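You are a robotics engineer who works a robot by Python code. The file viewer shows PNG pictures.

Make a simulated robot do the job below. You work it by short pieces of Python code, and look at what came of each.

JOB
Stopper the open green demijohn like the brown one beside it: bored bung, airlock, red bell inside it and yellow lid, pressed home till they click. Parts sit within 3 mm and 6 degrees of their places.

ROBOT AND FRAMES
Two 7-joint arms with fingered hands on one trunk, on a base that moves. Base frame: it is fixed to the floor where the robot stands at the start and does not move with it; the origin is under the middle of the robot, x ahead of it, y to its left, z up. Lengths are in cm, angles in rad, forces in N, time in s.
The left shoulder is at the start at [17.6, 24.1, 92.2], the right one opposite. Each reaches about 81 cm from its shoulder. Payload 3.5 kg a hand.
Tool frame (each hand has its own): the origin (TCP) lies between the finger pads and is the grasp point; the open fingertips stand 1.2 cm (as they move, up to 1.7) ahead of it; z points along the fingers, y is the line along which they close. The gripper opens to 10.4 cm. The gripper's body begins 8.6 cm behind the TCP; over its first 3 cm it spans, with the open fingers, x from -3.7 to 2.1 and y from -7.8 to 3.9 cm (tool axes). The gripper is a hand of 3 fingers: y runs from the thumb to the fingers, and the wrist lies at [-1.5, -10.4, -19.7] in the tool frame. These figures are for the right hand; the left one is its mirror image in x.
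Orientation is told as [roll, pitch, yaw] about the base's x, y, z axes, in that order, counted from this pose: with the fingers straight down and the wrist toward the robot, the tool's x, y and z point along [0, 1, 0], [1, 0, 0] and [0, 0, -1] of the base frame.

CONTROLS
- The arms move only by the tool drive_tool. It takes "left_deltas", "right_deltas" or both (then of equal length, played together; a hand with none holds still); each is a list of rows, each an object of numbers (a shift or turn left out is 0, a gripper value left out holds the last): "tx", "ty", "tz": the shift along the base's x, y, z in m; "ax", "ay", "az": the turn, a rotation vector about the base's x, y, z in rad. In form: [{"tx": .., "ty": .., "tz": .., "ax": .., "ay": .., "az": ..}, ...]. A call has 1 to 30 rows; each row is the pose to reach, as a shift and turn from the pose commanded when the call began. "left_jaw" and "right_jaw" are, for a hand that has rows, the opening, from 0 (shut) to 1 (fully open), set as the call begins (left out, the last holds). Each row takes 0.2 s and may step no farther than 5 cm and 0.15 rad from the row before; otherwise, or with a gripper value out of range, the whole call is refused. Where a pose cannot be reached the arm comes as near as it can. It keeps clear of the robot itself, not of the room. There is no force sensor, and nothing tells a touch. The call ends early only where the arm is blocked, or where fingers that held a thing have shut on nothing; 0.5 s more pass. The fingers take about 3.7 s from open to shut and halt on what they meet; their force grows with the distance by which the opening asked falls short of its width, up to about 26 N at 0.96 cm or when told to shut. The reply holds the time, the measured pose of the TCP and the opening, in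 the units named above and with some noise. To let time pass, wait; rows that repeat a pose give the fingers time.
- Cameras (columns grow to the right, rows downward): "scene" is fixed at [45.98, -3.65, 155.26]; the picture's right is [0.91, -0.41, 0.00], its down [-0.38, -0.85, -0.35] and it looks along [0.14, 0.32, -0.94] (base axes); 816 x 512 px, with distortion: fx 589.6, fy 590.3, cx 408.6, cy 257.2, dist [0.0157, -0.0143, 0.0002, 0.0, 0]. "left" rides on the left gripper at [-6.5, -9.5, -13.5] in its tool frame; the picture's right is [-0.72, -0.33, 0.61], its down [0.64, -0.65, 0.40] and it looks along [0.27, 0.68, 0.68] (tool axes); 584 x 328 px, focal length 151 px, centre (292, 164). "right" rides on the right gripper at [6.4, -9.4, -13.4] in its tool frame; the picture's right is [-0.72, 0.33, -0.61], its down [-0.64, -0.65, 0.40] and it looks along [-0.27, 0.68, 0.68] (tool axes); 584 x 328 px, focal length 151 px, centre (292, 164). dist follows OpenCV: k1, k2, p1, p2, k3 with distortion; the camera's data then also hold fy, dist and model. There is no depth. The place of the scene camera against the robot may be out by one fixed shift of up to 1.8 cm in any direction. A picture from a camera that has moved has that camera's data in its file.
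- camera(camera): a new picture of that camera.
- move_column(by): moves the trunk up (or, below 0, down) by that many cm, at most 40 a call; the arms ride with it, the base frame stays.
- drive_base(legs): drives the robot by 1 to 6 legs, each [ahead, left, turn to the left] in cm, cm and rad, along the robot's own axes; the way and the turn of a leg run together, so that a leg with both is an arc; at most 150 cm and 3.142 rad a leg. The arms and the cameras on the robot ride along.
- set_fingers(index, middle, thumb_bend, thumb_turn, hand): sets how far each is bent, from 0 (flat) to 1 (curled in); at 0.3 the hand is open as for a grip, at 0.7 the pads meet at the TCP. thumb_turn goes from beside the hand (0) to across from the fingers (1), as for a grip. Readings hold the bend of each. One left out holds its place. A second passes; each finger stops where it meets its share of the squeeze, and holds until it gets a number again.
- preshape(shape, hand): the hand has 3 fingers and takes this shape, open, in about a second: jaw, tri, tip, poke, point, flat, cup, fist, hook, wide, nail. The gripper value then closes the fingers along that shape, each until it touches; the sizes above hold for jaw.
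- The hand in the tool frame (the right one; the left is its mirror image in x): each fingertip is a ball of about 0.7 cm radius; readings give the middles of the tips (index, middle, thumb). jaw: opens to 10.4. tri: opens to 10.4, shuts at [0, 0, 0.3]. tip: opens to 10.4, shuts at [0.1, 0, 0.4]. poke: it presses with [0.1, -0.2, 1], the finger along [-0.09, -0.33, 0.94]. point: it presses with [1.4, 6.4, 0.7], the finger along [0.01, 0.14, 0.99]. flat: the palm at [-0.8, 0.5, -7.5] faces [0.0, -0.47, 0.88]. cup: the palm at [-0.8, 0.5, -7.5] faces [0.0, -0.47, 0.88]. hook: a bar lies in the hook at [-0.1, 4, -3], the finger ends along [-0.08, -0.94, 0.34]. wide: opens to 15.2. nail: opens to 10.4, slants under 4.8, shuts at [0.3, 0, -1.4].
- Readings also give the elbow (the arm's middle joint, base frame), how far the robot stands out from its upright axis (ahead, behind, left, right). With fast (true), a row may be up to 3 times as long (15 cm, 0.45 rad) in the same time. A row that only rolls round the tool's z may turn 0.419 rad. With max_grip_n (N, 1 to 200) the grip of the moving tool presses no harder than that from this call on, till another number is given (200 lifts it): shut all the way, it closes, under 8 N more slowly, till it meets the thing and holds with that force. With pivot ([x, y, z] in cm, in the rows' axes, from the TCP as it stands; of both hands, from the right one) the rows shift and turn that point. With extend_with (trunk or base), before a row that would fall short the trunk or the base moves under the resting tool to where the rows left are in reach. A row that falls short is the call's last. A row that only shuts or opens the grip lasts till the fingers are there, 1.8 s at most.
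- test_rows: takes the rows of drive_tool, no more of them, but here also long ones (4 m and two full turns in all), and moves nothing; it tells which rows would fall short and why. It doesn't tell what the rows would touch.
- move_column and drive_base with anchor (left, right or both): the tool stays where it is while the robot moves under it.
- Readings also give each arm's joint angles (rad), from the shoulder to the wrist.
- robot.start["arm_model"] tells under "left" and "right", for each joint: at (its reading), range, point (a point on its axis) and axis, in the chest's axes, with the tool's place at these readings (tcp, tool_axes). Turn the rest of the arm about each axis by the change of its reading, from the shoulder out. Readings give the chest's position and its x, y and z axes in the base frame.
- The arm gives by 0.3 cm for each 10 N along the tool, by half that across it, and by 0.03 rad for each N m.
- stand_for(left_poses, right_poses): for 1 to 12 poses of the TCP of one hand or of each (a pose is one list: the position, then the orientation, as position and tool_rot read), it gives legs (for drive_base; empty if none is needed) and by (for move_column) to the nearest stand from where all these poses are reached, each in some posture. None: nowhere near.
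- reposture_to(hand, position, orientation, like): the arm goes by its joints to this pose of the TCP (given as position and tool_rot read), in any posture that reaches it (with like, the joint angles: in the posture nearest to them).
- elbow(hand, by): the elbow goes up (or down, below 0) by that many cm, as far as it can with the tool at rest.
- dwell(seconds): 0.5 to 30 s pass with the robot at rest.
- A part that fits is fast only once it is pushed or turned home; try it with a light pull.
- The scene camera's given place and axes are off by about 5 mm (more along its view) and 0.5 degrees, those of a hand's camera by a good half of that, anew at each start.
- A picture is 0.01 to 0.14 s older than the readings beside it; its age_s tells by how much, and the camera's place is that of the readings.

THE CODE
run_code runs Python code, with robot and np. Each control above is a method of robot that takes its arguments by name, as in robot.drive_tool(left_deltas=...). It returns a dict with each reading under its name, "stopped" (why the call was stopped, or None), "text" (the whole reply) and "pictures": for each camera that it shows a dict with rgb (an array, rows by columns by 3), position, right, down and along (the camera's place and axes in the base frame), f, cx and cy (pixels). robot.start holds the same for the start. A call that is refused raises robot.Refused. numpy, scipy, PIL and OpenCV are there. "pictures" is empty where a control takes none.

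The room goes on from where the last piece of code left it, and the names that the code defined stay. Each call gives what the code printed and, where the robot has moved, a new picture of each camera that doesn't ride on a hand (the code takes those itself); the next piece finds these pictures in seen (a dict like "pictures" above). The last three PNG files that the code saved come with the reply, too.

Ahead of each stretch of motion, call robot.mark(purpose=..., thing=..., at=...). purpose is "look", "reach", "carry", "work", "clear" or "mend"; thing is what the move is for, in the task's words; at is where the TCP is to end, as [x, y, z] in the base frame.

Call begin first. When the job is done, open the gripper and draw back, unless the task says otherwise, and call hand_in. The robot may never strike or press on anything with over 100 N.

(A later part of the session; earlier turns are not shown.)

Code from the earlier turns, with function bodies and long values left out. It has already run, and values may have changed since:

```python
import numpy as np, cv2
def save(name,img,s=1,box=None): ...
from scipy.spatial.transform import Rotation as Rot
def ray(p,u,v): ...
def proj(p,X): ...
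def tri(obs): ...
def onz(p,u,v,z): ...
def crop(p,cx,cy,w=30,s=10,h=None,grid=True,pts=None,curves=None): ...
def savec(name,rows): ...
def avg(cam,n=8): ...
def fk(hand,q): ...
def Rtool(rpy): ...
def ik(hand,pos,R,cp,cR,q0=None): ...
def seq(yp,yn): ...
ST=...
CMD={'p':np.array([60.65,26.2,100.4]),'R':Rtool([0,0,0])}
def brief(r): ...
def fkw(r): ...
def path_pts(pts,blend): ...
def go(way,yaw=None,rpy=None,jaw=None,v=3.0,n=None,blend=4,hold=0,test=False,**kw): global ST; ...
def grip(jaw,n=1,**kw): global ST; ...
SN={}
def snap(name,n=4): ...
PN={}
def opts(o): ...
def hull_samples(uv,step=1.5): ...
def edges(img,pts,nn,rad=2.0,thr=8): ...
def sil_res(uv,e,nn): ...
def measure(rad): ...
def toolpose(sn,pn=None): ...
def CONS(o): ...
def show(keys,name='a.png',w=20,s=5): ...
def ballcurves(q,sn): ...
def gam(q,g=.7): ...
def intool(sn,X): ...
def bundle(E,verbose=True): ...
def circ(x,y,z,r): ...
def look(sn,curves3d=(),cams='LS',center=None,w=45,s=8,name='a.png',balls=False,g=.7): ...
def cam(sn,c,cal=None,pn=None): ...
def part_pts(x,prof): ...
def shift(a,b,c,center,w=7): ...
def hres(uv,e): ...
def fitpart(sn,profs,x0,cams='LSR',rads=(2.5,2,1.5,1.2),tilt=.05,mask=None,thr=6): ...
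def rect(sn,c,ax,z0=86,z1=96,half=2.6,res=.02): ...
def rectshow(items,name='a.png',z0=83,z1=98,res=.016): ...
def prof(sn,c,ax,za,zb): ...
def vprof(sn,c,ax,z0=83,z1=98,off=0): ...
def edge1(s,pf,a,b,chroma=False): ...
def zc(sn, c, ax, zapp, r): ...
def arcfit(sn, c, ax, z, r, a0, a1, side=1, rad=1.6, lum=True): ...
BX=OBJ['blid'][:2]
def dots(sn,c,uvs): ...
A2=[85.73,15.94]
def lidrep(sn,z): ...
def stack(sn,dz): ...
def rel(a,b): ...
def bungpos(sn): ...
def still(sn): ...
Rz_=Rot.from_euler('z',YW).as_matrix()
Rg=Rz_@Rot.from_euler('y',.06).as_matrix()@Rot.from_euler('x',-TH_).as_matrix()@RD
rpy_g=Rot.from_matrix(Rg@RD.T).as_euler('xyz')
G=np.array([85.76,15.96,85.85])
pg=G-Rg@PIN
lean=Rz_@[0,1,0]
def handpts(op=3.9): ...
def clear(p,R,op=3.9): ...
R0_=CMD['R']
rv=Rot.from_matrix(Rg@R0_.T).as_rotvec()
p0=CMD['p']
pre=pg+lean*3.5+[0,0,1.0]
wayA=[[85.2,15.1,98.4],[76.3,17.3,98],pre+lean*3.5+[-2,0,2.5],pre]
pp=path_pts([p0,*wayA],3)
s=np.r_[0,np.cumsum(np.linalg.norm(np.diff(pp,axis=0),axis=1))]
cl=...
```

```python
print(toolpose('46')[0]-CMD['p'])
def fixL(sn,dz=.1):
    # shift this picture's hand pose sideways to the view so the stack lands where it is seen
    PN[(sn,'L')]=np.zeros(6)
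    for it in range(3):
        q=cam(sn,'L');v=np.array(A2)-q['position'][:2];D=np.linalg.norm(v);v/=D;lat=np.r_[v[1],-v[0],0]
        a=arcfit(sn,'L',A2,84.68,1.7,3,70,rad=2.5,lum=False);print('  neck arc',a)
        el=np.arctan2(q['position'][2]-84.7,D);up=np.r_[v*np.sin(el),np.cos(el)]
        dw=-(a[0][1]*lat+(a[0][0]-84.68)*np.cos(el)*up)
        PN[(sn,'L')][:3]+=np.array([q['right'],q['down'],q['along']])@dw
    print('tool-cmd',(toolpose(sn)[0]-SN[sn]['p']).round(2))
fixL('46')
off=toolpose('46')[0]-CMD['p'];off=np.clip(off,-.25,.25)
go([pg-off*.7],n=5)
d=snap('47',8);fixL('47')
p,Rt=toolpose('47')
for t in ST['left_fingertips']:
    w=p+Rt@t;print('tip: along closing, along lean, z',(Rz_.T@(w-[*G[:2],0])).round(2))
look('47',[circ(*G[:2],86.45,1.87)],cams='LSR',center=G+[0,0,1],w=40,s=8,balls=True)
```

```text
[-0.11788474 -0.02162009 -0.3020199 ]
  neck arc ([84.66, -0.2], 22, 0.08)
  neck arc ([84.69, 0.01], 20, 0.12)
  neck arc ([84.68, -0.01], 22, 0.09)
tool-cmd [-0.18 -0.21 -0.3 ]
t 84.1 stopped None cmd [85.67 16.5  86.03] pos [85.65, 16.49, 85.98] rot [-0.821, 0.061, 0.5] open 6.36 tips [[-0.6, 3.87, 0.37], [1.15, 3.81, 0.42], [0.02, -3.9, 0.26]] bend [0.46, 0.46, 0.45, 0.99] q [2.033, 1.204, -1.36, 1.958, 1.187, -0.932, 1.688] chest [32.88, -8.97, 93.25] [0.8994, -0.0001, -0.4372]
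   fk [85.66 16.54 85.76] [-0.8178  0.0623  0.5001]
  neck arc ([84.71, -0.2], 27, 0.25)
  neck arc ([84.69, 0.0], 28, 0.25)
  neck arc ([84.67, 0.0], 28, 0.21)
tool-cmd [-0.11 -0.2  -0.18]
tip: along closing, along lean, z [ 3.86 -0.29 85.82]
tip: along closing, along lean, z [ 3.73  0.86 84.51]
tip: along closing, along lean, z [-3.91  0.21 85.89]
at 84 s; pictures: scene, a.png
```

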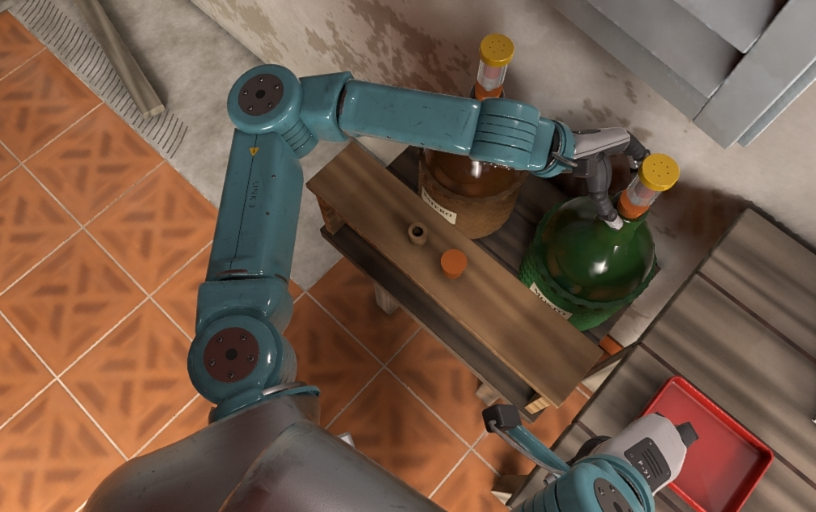

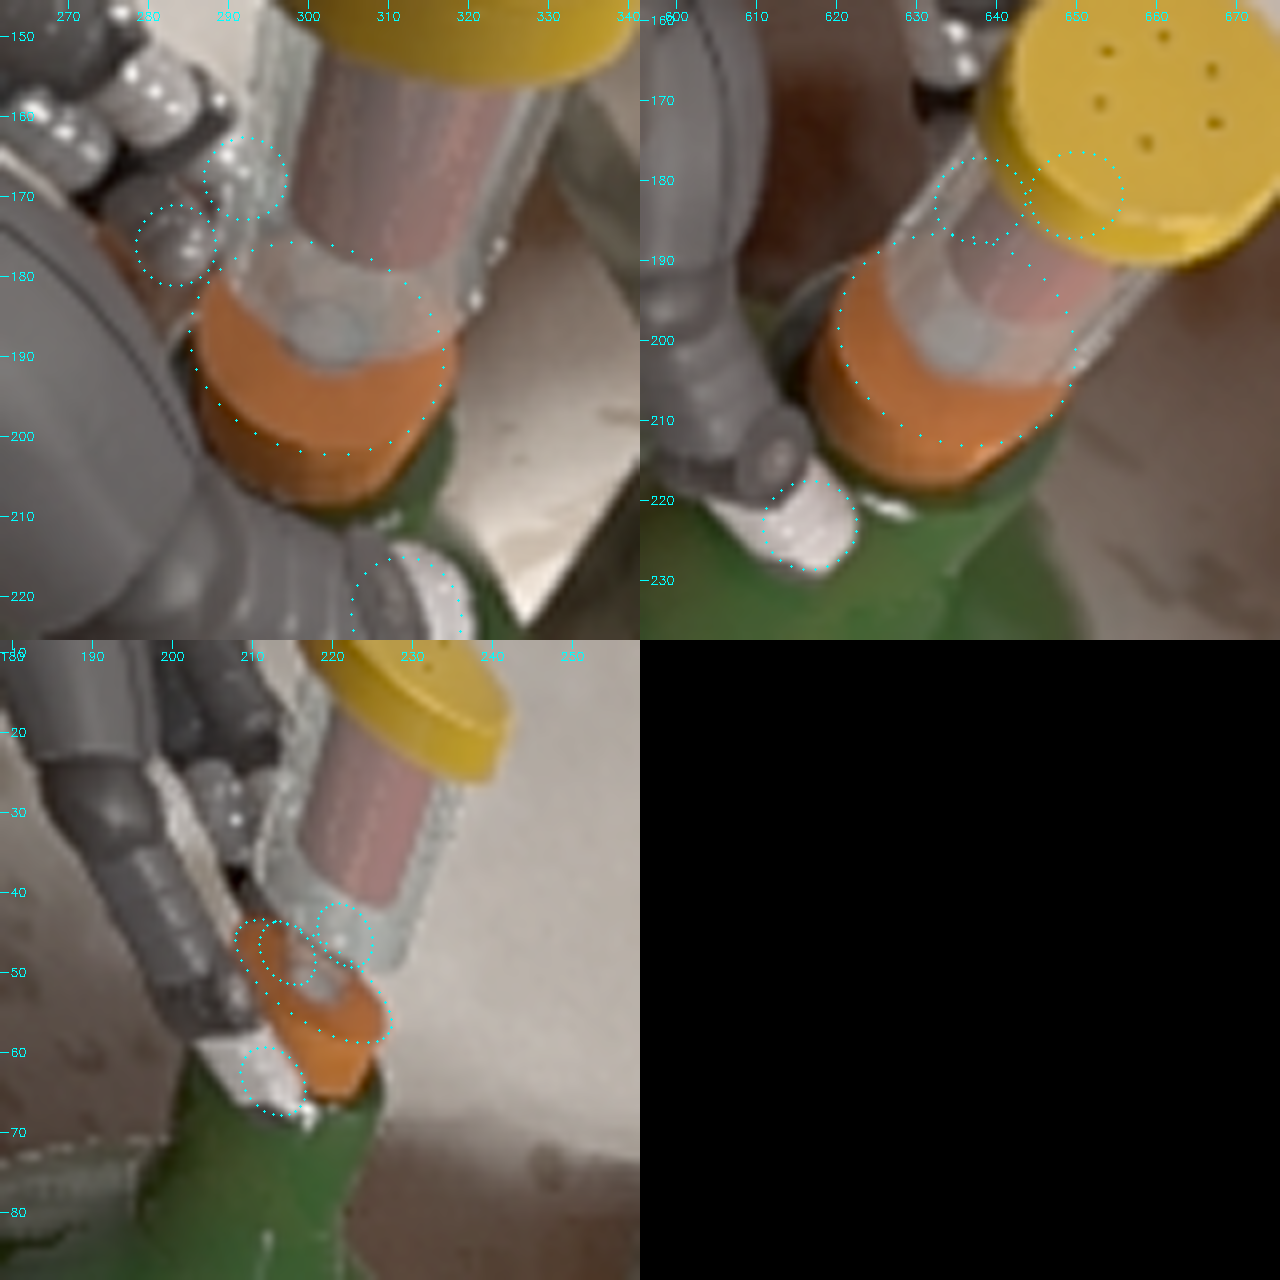

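```python
r=robot.set_fingers(index=.68,thumb_bend=.60,hand='left');ST=r;brief(r)
d=snap('48',8);stack('48',.1)
print('hand shift',shift('47','48','S',toolpose('47')[0]+toolpose('47')[1]@[-2,-2,-11],9))
look('48',[circ(*G[:2],86.45,1.87)],cams='LSR',center=G+[0,0,1],w=40,s=8)
```

```text
t 85.3 stopped None cmd [85.67 16.5  86.03] pos [85.69, 16.49, 85.98] rot [-0.821, 0.061, 0.502] open 3.02 tips [[-0.67, 2.11, 0.67], [1.15, 3.81, 0.42], [-0.12, -2.4, 0.34]] bend [0.57, 0.46, 0.57, 1.0] q [2.033, 1.204, -1.36, 1.958, 1.185, -0.93, 1.688] chest [32.89, -8.98, 93.25] [0.8993, -0.0001, -0.4373]
   fk [85.69 16.54 85.8 ] [-0.8189  0.0597  0.4996]
48 S {'lid': ([0.05, -0.11], 0.09), 'bell': ([0.01, -0.06], 0.11), 'cup': ([0.03, -0.11], 0.1), 'bung': ([-0.03, 0.23], 0.35)}
48 R {'lid': ([0.08, -0.07], 0.1), 'bell': ([0.08, -0.1], 0.09), 'cup': ([0.05, -0.17], 0.15), 'bung': ([0.16, 0.03], 0.35)}
hand shift (array([-0.04, -0.04]), 'up cm', np.float64(0.003))
at 85 s; pictures: scene, a.png
```

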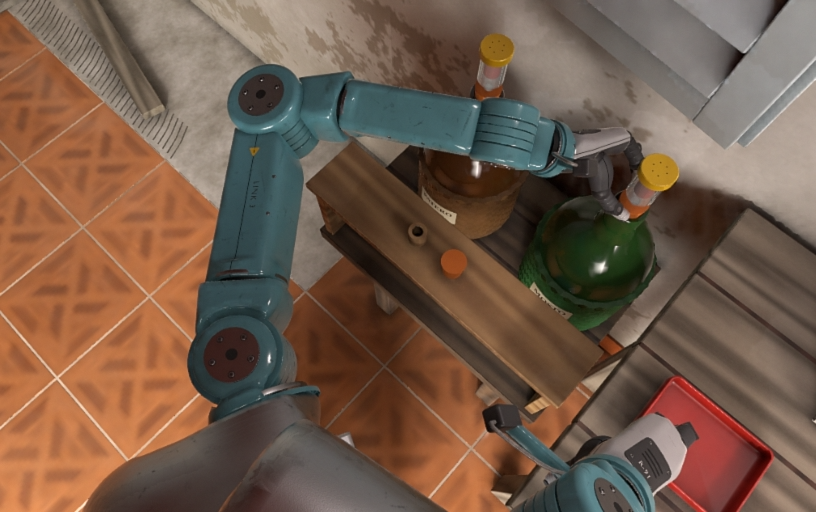

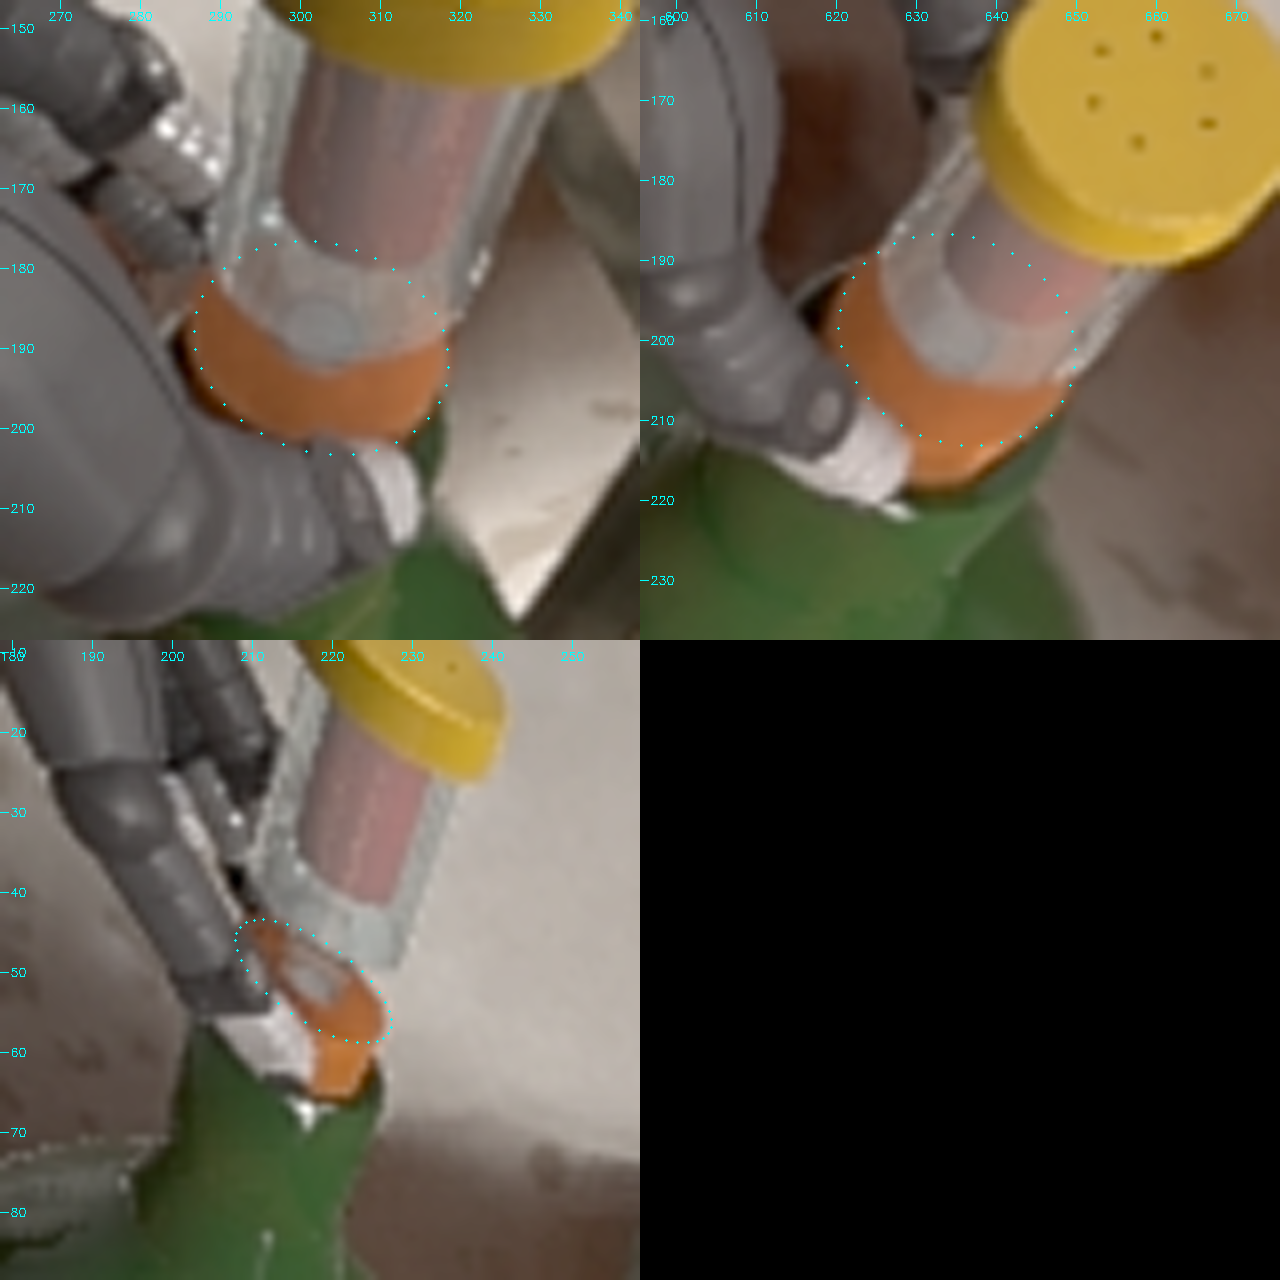

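```python
pN=CMD['p'].copy()
robot.mark(purpose='mend',thing='bored bung',at=[float(v) for v in pN-[0,0,.3]])
go([pN-lean*.15-[0,0,.6]],n=4)
d=snap('49',10);stack('49',0)
print('hand shift',shift('48','49','S',toolpose('47')[0]+toolpose('47')[1]@[-2,-2,-11],9),shift('48','49','R',toolpose('47')[0]+toolpose('47')[1]@[-.5,-3,-4.5],6))
look('49',[circ(*G[:2],86.35,1.87)],cams='LSR',center=G+[0,0,1],w=40,s=8)
```

```text
t 86.5 stopped None cmd [85.74 16.37 85.43] pos [85.57, 16.57, 85.77] rot [-0.826, 0.053, 0.501] open 3.0 tips [[-0.7, 1.93, 0.64], [1.15, 3.81, 0.42], [-0.25, -2.38, 0.3]] bend [0.57, 0.46, 0.56, 1.0] q [2.023, 1.206, -1.36, 1.96, 1.171, -0.918, 1.696] chest [32.85, -8.97, 93.27] [0.8996, 0.0, -0.4368]
   fk [85.8  16.56 85.57] [-0.8241  0.0555  0.5013]
49 S {'lid': ([0.03, 0.02], 0.11), 'bell': ([-0.02, 0.01], 0.11), 'cup': ([0.0, 0.0], 0.12), 'bung': ([-0.18, 0.22], 0.42)}
49 R {'lid': ([0.0, 0.07], 0.1), 'bell': ([0.01, 0.04], 0.03), 'cup': ([0.0, -0.01], 0.05), 'bung': ([-0.03, -0.13], 0.24)}
hand shift (array([0.52, 1.01]), 'up cm', np.float64(-0.113)) (array([0.22, 1.77]), 'up cm', np.float64(-0.279))
at 86 s; pictures: scene, a.png
```

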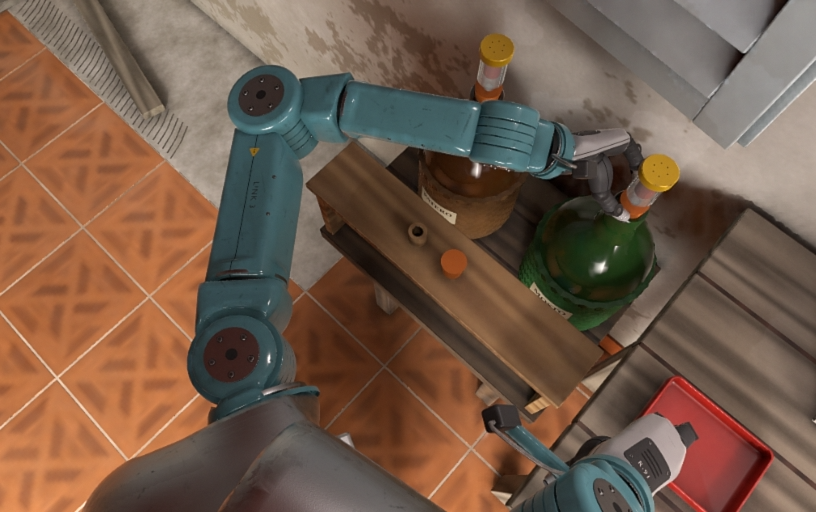

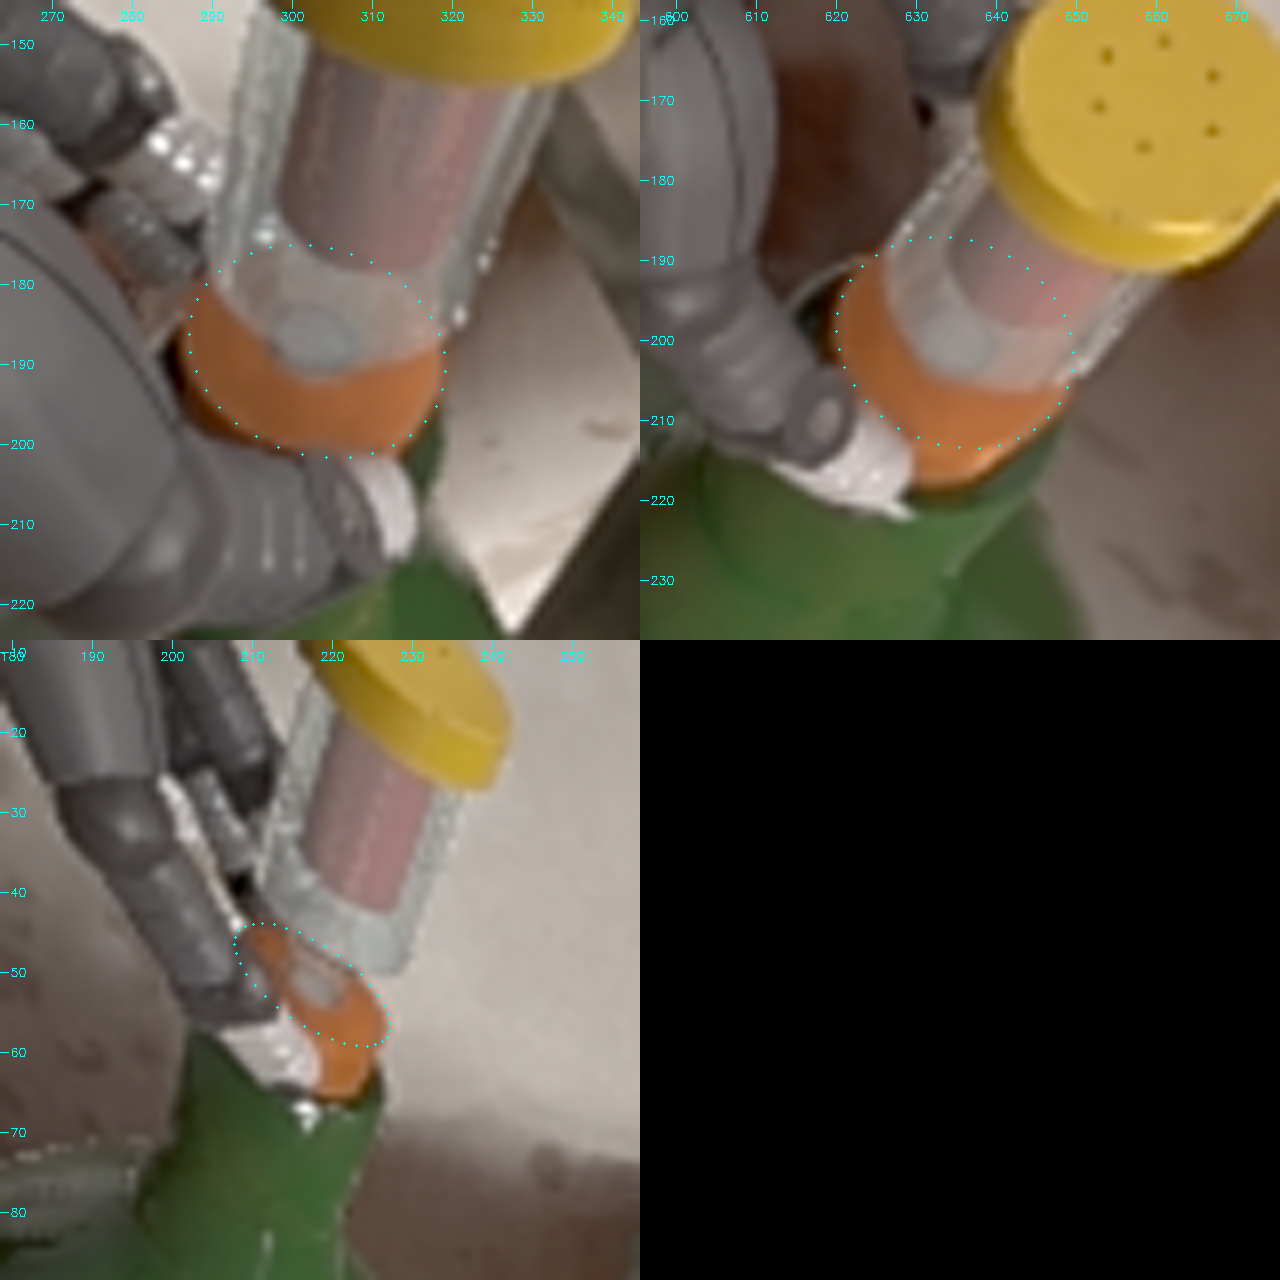

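```python
go([pN-lean*.22-[0,0,.85]],n=2)
d=snap('50',10);stack('50',0);rel('49','50');rel('31','50')
print('hand shift',shift('49','50','R',toolpose('47')[0]+toolpose('47')[1]@[-.5,-3,-4.5],6),'thumb tip',shift('48','50','R',toolpose('47')[0]+toolpose('47')[1]@[0,-2.8,-.8],4))
```

```text
t 87.1 stopped None cmd [85.78 16.31 85.18] pos [85.8, 16.52, 85.71] rot [-0.826, 0.051, 0.5] open 2.95 tips [[-0.7, 1.93, 0.64], [1.15, 3.81, 0.42], [-0.25, -2.38, 0.3]] bend [0.57, 0.46, 0.57, 1.0] q [2.018, 1.204, -1.36, 1.96, 1.164, -0.915, 1.702] chest [32.82, -8.88, 93.18] [0.8997, 0.0001, -0.4365]
   fk [85.87 16.5  85.41] [-0.8255  0.0558  0.5026]
50 S {'lid': ([0.03, 0.02], 0.1), 'bell': ([-0.02, 0.01], 0.11), 'cup': ([0.0, 0.0], 0.09), 'bung': ([-0.14, 0.22], 0.48)}
50 R {'lid': ([-0.02, 0.1], 0.12), 'bell': ([-0.02, 0.05], 0.09), 'cup': ([-0.01, -0.02], 0.03), 'bung': ([-0.07, -0.09], 0.2)}
49 50 S [('lid', [0.02, -0.0]), ('bell', [-0.03, -0.01]), ('bung', [0.03, 0.11])]
49 50 R [('lid', [0.03, 0.12]), ('bell', [0.16, 0.24]), ('bung', [0.18, 0.4])]
31 50 S [('lid', [0.69, 0.3]), ('bell', [0.16, 0.2]), ('bung', [-1.64, -7.06])]
31 50 R [('lid', [0.18, 0.15]), ('bell', [0.34, 0.34]), ('bung', [5.49, -0.41])]
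hand shift (array([0.26, 0.6 ]), 'up cm', np.float64(-0.089)) thumb tip (array([0.55, 1.91]), 'up cm', np.float64(-0.349))
at 87 s; pictures: scene
```

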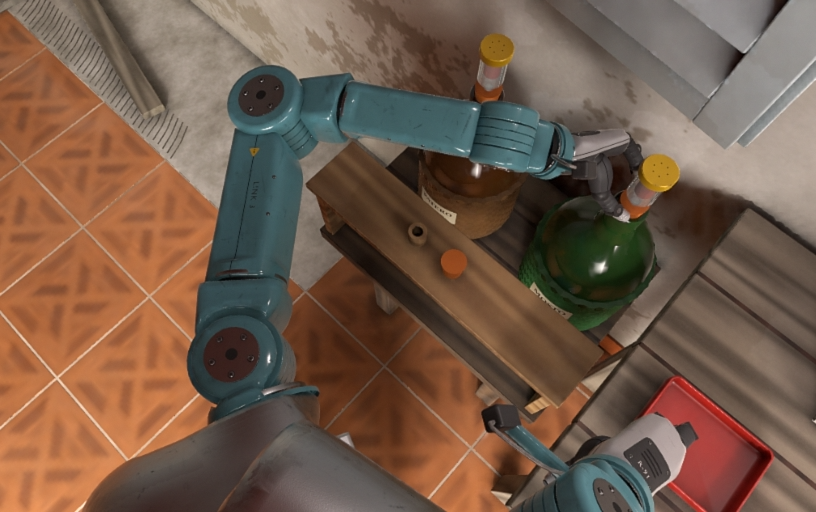

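```python
robot.mark(purpose='work',thing='bored bung',at=[float(v) for v in pN])
go([pN-lean*.08+[0,0,.05]],n=5)
d=snap('51',10);stack('51',0);rel('50','51')
print('hand vs before press',shift('48','51','R',toolpose('47')[0]+toolpose('47')[1]@[-.5,-3,-4.5],6),shift('48','51','S',toolpose('47')[0]+toolpose('47')[1]@[-2,-2,-11],9))
```

```text
t 88.2 stopped None cmd [85.71 16.43 86.08] pos [85.66, 16.52, 85.86] rot [-0.819, 0.062, 0.501] open 3.0 tips [[-0.69, 2.1, 0.7], [1.15, 3.81, 0.42], [-0.11, -2.43, 0.36]] bend [0.57, 0.46, 0.57, 1.0] q [2.026, 1.203, -1.353, 1.958, 1.183, -0.935, 1.689] chest [32.79, -8.95, 93.22] [0.899, -0.0002, -0.4379]
   fk [85.69 16.56 85.7 ] [-0.8167  0.0618  0.5019]
51 S {'lid': ([0.02, 0.0], 0.13), 'bell': ([-0.03, 0.0], 0.1), 'cup': ([-0.01, -0.01], 0.09), 'bung': ([-0.17, 0.19], 0.55)}
51 R {'lid': ([0.0, -0.03], 0.1), 'bell': ([-0.01, -0.02], 0.09), 'cup': ([-0.02, -0.05], 0.1), 'bung': ([0.06, 0.12], 0.44)}
50 51 S [('lid', [-0.07, 0.03]), ('bell', [-0.04, -0.0]), ('bung', [-0.06, -0.46])]
50 51 R [('lid', [-0.22, -0.43]), ('bell', [-0.42, -0.39]), ('bung', [-0.69, -1.14])]
hand vs before press (array([0.05, 0.69]), 'up cm', np.float64(-0.111)) (array([-0.14,  0.78]), 'up cm', np.float64(-0.138))
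at 88 s; pictures: scene
```

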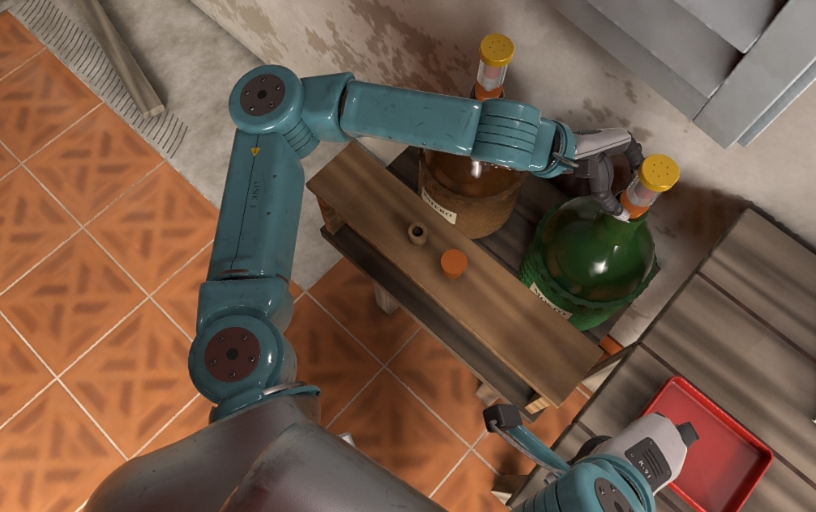

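```python
end=pN+lean*5+Rz_@[-9,0,0]+[0,0,10]
robot.mark(purpose='clear',thing='bored bung',at=[float(v) for v in end])
r=robot.set_fingers(index=.45,thumb_bend=.44,hand='left');ST=r;brief(r)
d=snap('52',10);stack('52',0);rel('51','52')
print('hand jump',shift('51','52','S',toolpose('47')[0]+toolpose('47')[1]@[-2,-2,-11],9))
wayB=[pN+lean*5+[0,0,3.5],end]
pp=path_pts([CMD['p'],*wayB],2);s=np.r_[0,np.cumsum(np.linalg.norm(np.diff(pp,axis=0),axis=1))]
print(np.array([clear(np.array([np.interp(u*s[-1],s,pp[:,k]) for k in range(3)]),Rg,4.0) for u in np.linspace(0,1,21)]).T,end)
go(wayB,blend=2,test=True)
```

```text
t 89.3 stopped None cmd [85.71 16.43 86.08] pos [85.57, 16.39, 86.06] rot [-0.82, 0.059, 0.5] open 6.72 tips [[-0.57, 4.08, 0.36], [1.15, 3.81, 0.42], [0.3, -4.25, 0.21]] bend [0.45, 0.46, 0.45, 1.0] q [2.028, 1.203, -1.351, 1.96, 1.185, -0.937, 1.689] chest [32.74, -8.95, 93.24] [0.8994, -0.0001, -0.4372]
   fk [85.63 16.49 85.85] [-0.8179  0.061   0.5004]
52 S {'lid': ([0.03, 0.01], 0.1), 'bell': ([-0.01, 0.01], 0.1), 'cup': ([-0.01, -0.02], 0.1), 'bung': ([-0.21, 0.19], 0.52)}
52 R {'lid': ([-0.01, 0.07], 0.09), 'bell': ([0.0, -0.01], 0.01), 'cup': ([-0.01, -0.01], 0.1), 'bung': ([0.03, 0.02], 0.12)}
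51 52 S [('lid', [0.53, 0.23]), ('bell', [-0.0, -0.06]), ('bung', [8.88, 0.72])]
51 52 R [('lid', [0.31, 0.26]), ('bell', [0.27, 0.13]), ('bung', [0.43, 0.32])]
hand jump (array([-0.88, -0.03]), 'up cm', np.float64(-0.077))
[[ 2.6  3.   3.4  3.8  4.1  4.3  4.5  4.3  3.8  3.3  2.8  2.3  2.   1.8  1.8  2.   2.2  2.5  2.9  3.4  4. ]
 [ 1.2  1.2  1.4  1.7  2.1  2.5  2.9  3.   3.   2.7  2.5  2.2  2.1  2.1  2.1  2.3  2.6  3.1  3.6  4.2  4.8]
 [ 0.9  1.1  1.5  2.1  2.7  3.4  4.   4.6  5.   5.2  5.4  5.7  6.1  6.5  7.   7.5  8.   8.6  9.1  9.7 10.4]
 [ 7.2  7.   6.8  6.7  6.6  6.6  6.8  7.2  7.4  7.5  7.9  8.2  8.5  8.8  9.2  9.5 10.  10.4 10.9 11.5 12. ]
 [ 4.7  4.5  4.3  4.1  4.   4.   4.   4.2  4.1  4.2  4.4  4.7  5.1  5.6  6.2  6.8  7.4  8.1  8.8  9.4 10.1]] [75.37475058 16.57365558 96.03064318]
every row is in reach
left fingertips at the last pose, as now bent (base frame): [[79.2, 17.9, 96.0], [78.4, 18.8, 94.7], [71.7, 14.6, 96.0]]
at 89 s; pictures: scene
```

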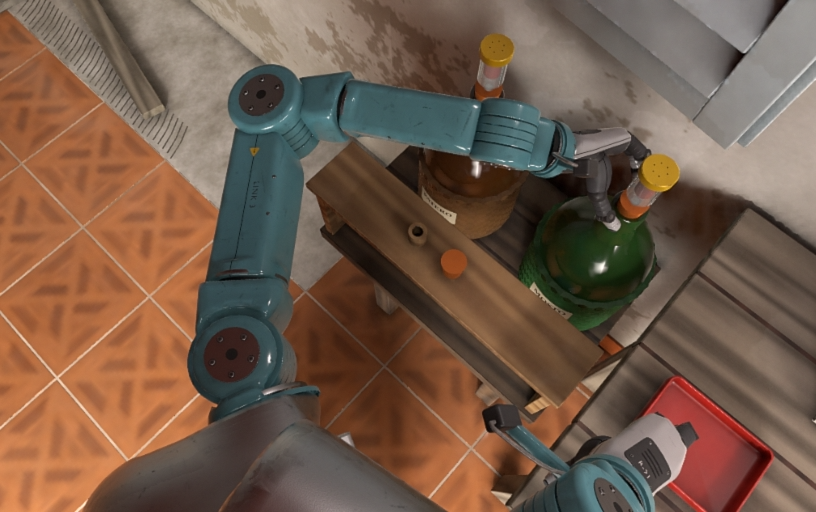

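```python
end=np.array([71.,19,97])
robot.mark(purpose='clear',thing='bored bung',at=[float(v) for v in end])
wayB=[pN+lean*6+[-.5,0,3.5],end]
pp=path_pts([CMD['p'],*wayB],2.5);s=np.r_[0,np.cumsum(np.linalg.norm(np.diff(pp,axis=0),axis=1))]
cl=np.array([clear(np.array([np.interp(u*s[-1],s,pp[:,k]) for k in range(3)]),Rg,4.0) for u in np.linspace(0,1,21)]);print(cl[3:].min(0))
go(wayB,blend=2.5,test=True)
go(wayB,blend=2.5,v=2.4)
d=snap('53',16);still('53');stack('53',0)
for sn,c_,ax in [('0','S',BX),('53','S',BX),('53','S',A2),('53','R',A2)]:
    print(sn,c_,'brown' if ax is BX else 'green',[ (nm,(arcfit(sn,c_,ax,z,r_,a0,a1) or [None])[0]) for nm,z,r_,a0,a1 in [('lid',93.2,2.14,3,45),('bell',89.5 if ax is BX else 89.2,1.11,3,65),('cup',88.35,1.81,25,60),('bung',86.4,1.86,3,60),('neck',84.7,1.7,3,50)]])
fixL('52')
rectshow([('52','L',A2),('53','L',A2),('53','S',A2),('53','R',A2),('0','S',BX),('3','L',BX)],z0=82,z1=98,res=.019,name='b.png')
save('l.png',d['L']['rgb'],2)
```

```text
[4.1 1.9 2.3 6.2 4.4]
every row is in reach
left fingertips at the last pose, as now bent (base frame): [[74.8, 20.3, 96.9], [74.0, 21.2, 95.7], [67.3, 17.0, 97.0]]
t 91.4 stopped None cmd [71. 19. 97.] pos [70.92, 19.17, 97.19] rot [-0.82, 0.059, 0.502] open 6.71 tips [[-0.57, 4.08, 0.36], [1.15, 3.81, 0.42], [0.3, -4.25, 0.21]] bend [0.45, 0.46, 0.45, 1.0] q [2.244, 1.501, -1.058, 2.264, 1.592, -1.286, 1.656] chest [32.74, -8.96, 93.24] [0.8993, -0.0001, -0.4372]
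   fk [70.96 19.09 96.95] [-0.8186  0.0611  0.4998]
53 [np.float64(0.018), np.float64(-0.056)] S cup ([88.37, -0.01], 28, 0.1) S lid ([93.15, 0.02], 26, 0.09) R bung far ([86.29, -0.08], 28, 0.01)
53 S {'lid': ([0.03, 0.0], 0.08), 'bell': ([-0.01, 0.01], 0.1), 'cup': ([0.01, -0.02], 0.1), 'bung': ([-0.22, 0.18], 0.52)}
53 R {'lid': ([0.0, 0.02], 0.1), 'bell': ([0.0, -0.02], 0.05), 'cup': ([0.01, 0.01], 0.11), 'bung': ([0.02, -0.02], 0.1)}
0 S brown [('lid', [93.25, -0.04]), ('bell', [89.57, -0.03]), ('cup', [88.46, -0.06]), ('bung', [86.49, -0.06]), ('neck', [84.73, 0.0])]
53 S brown [('lid', [93.25, -0.04]), ('bell', [89.58, -0.03]), ('cup', [88.46, -0.06]), ('bung', [86.22, 0.11]), ('neck', [84.74, -0.69])]
53 S green [('lid', [93.15, 0.03]), ('bell', [89.15, 0.01]), ('cup', [88.37, -0.01]), ('bung', [86.12, 0.14]), ('neck', [84.66, 0.02])]
53 R green [('lid', [93.11, 0.03]), ('bell', [89.31, -0.07]), ('cup', [88.25, -0.05]), ('bung', [86.29, -0.09]), ('neck', [84.63, -0.05])]
  neck arc ([84.65, -0.3], 26, 0.42)
  neck arc ([84.65, 0.01], 25, 0.4)
  neck arc ([84.7, -0.0], 25, 0.4)
tool-cmd [-0.11 -0.22 -0.01]
52 L lat [-0.09 -1.  ]
53 L lat [-0.15 -0.99]
53 S lat [ 0.41 -0.91]
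53 R lat [ 0.49 -0.87]
0 S lat [ 0.8 -0.6]
3 L lat [ 0.17 -0.99]
at 91 s; pictures: scene, b.png, l.png
```

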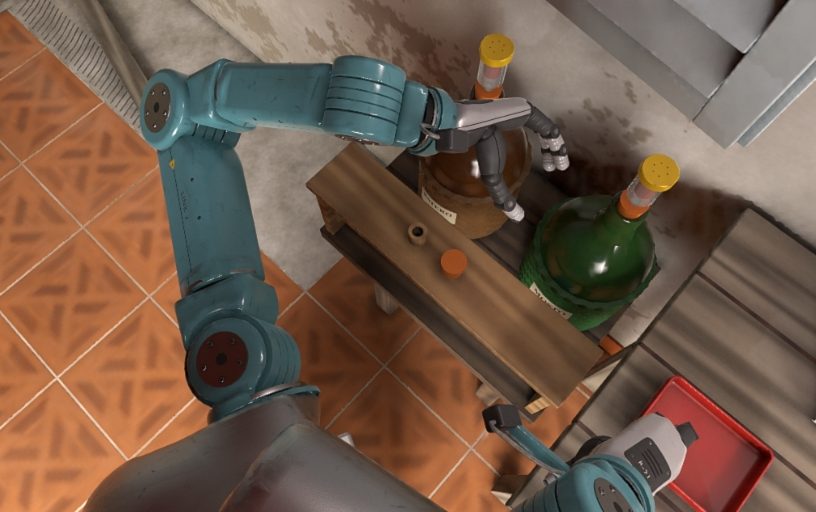

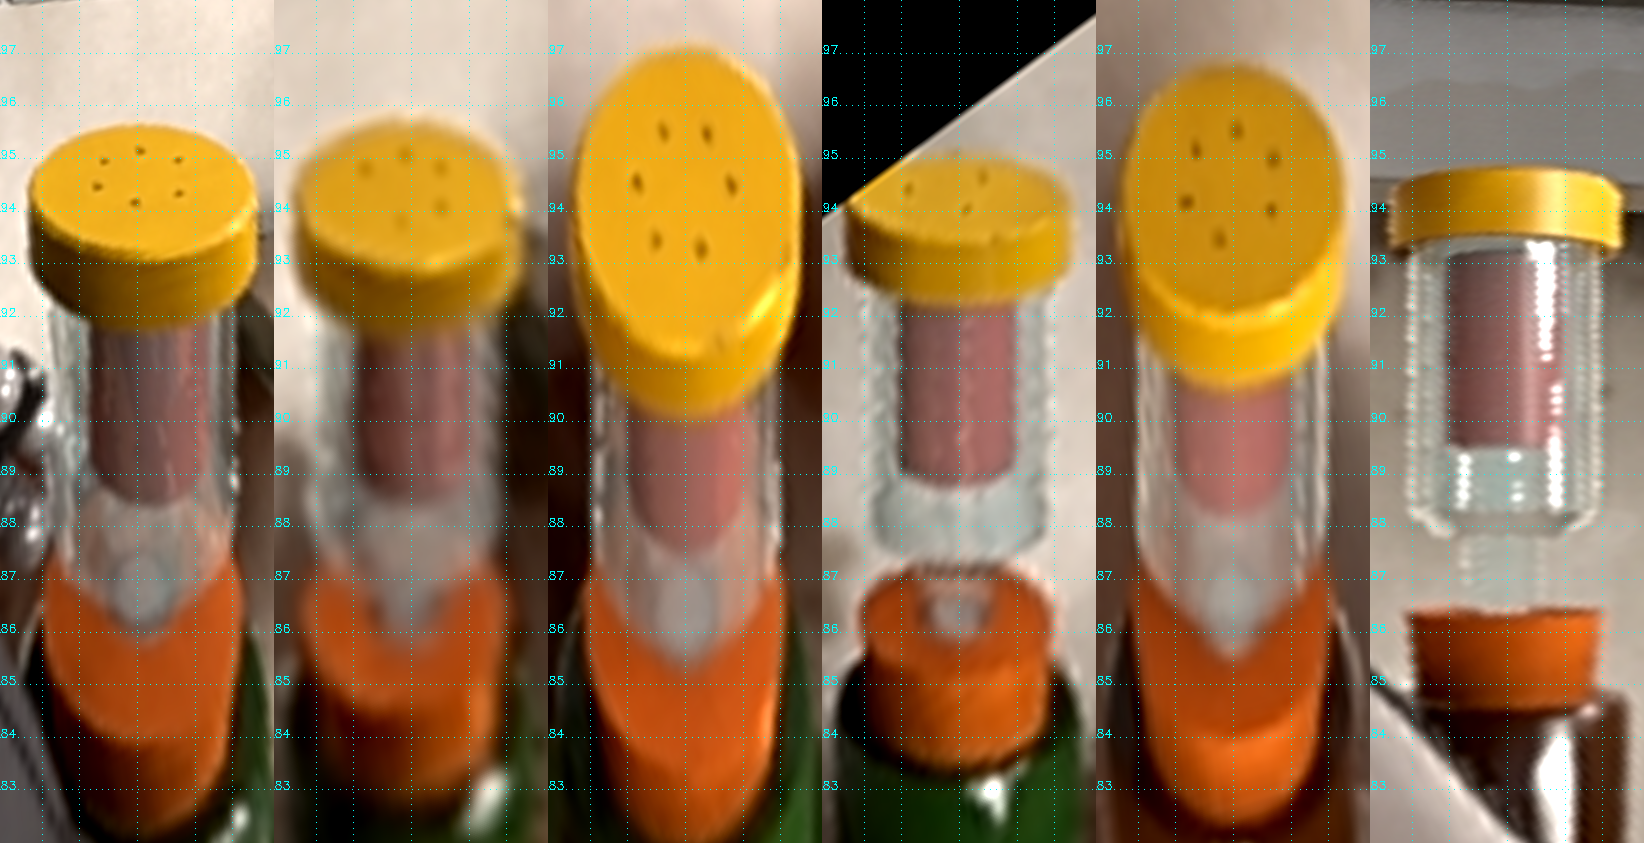

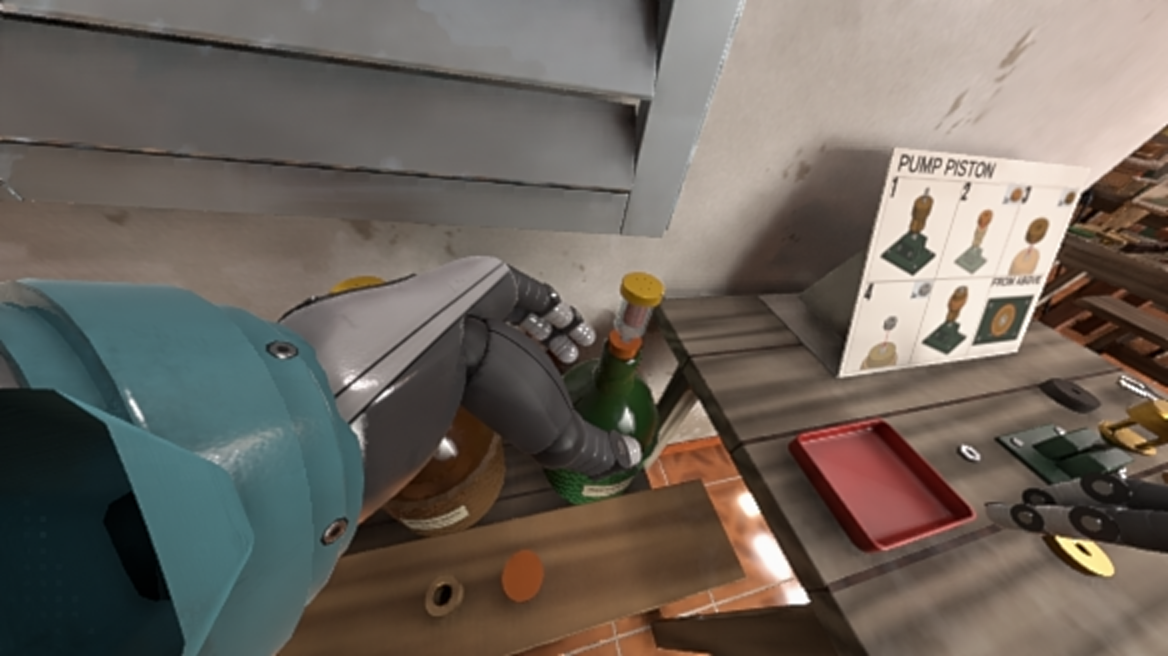

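Request:
hand_in()

```text
Handed in.
```

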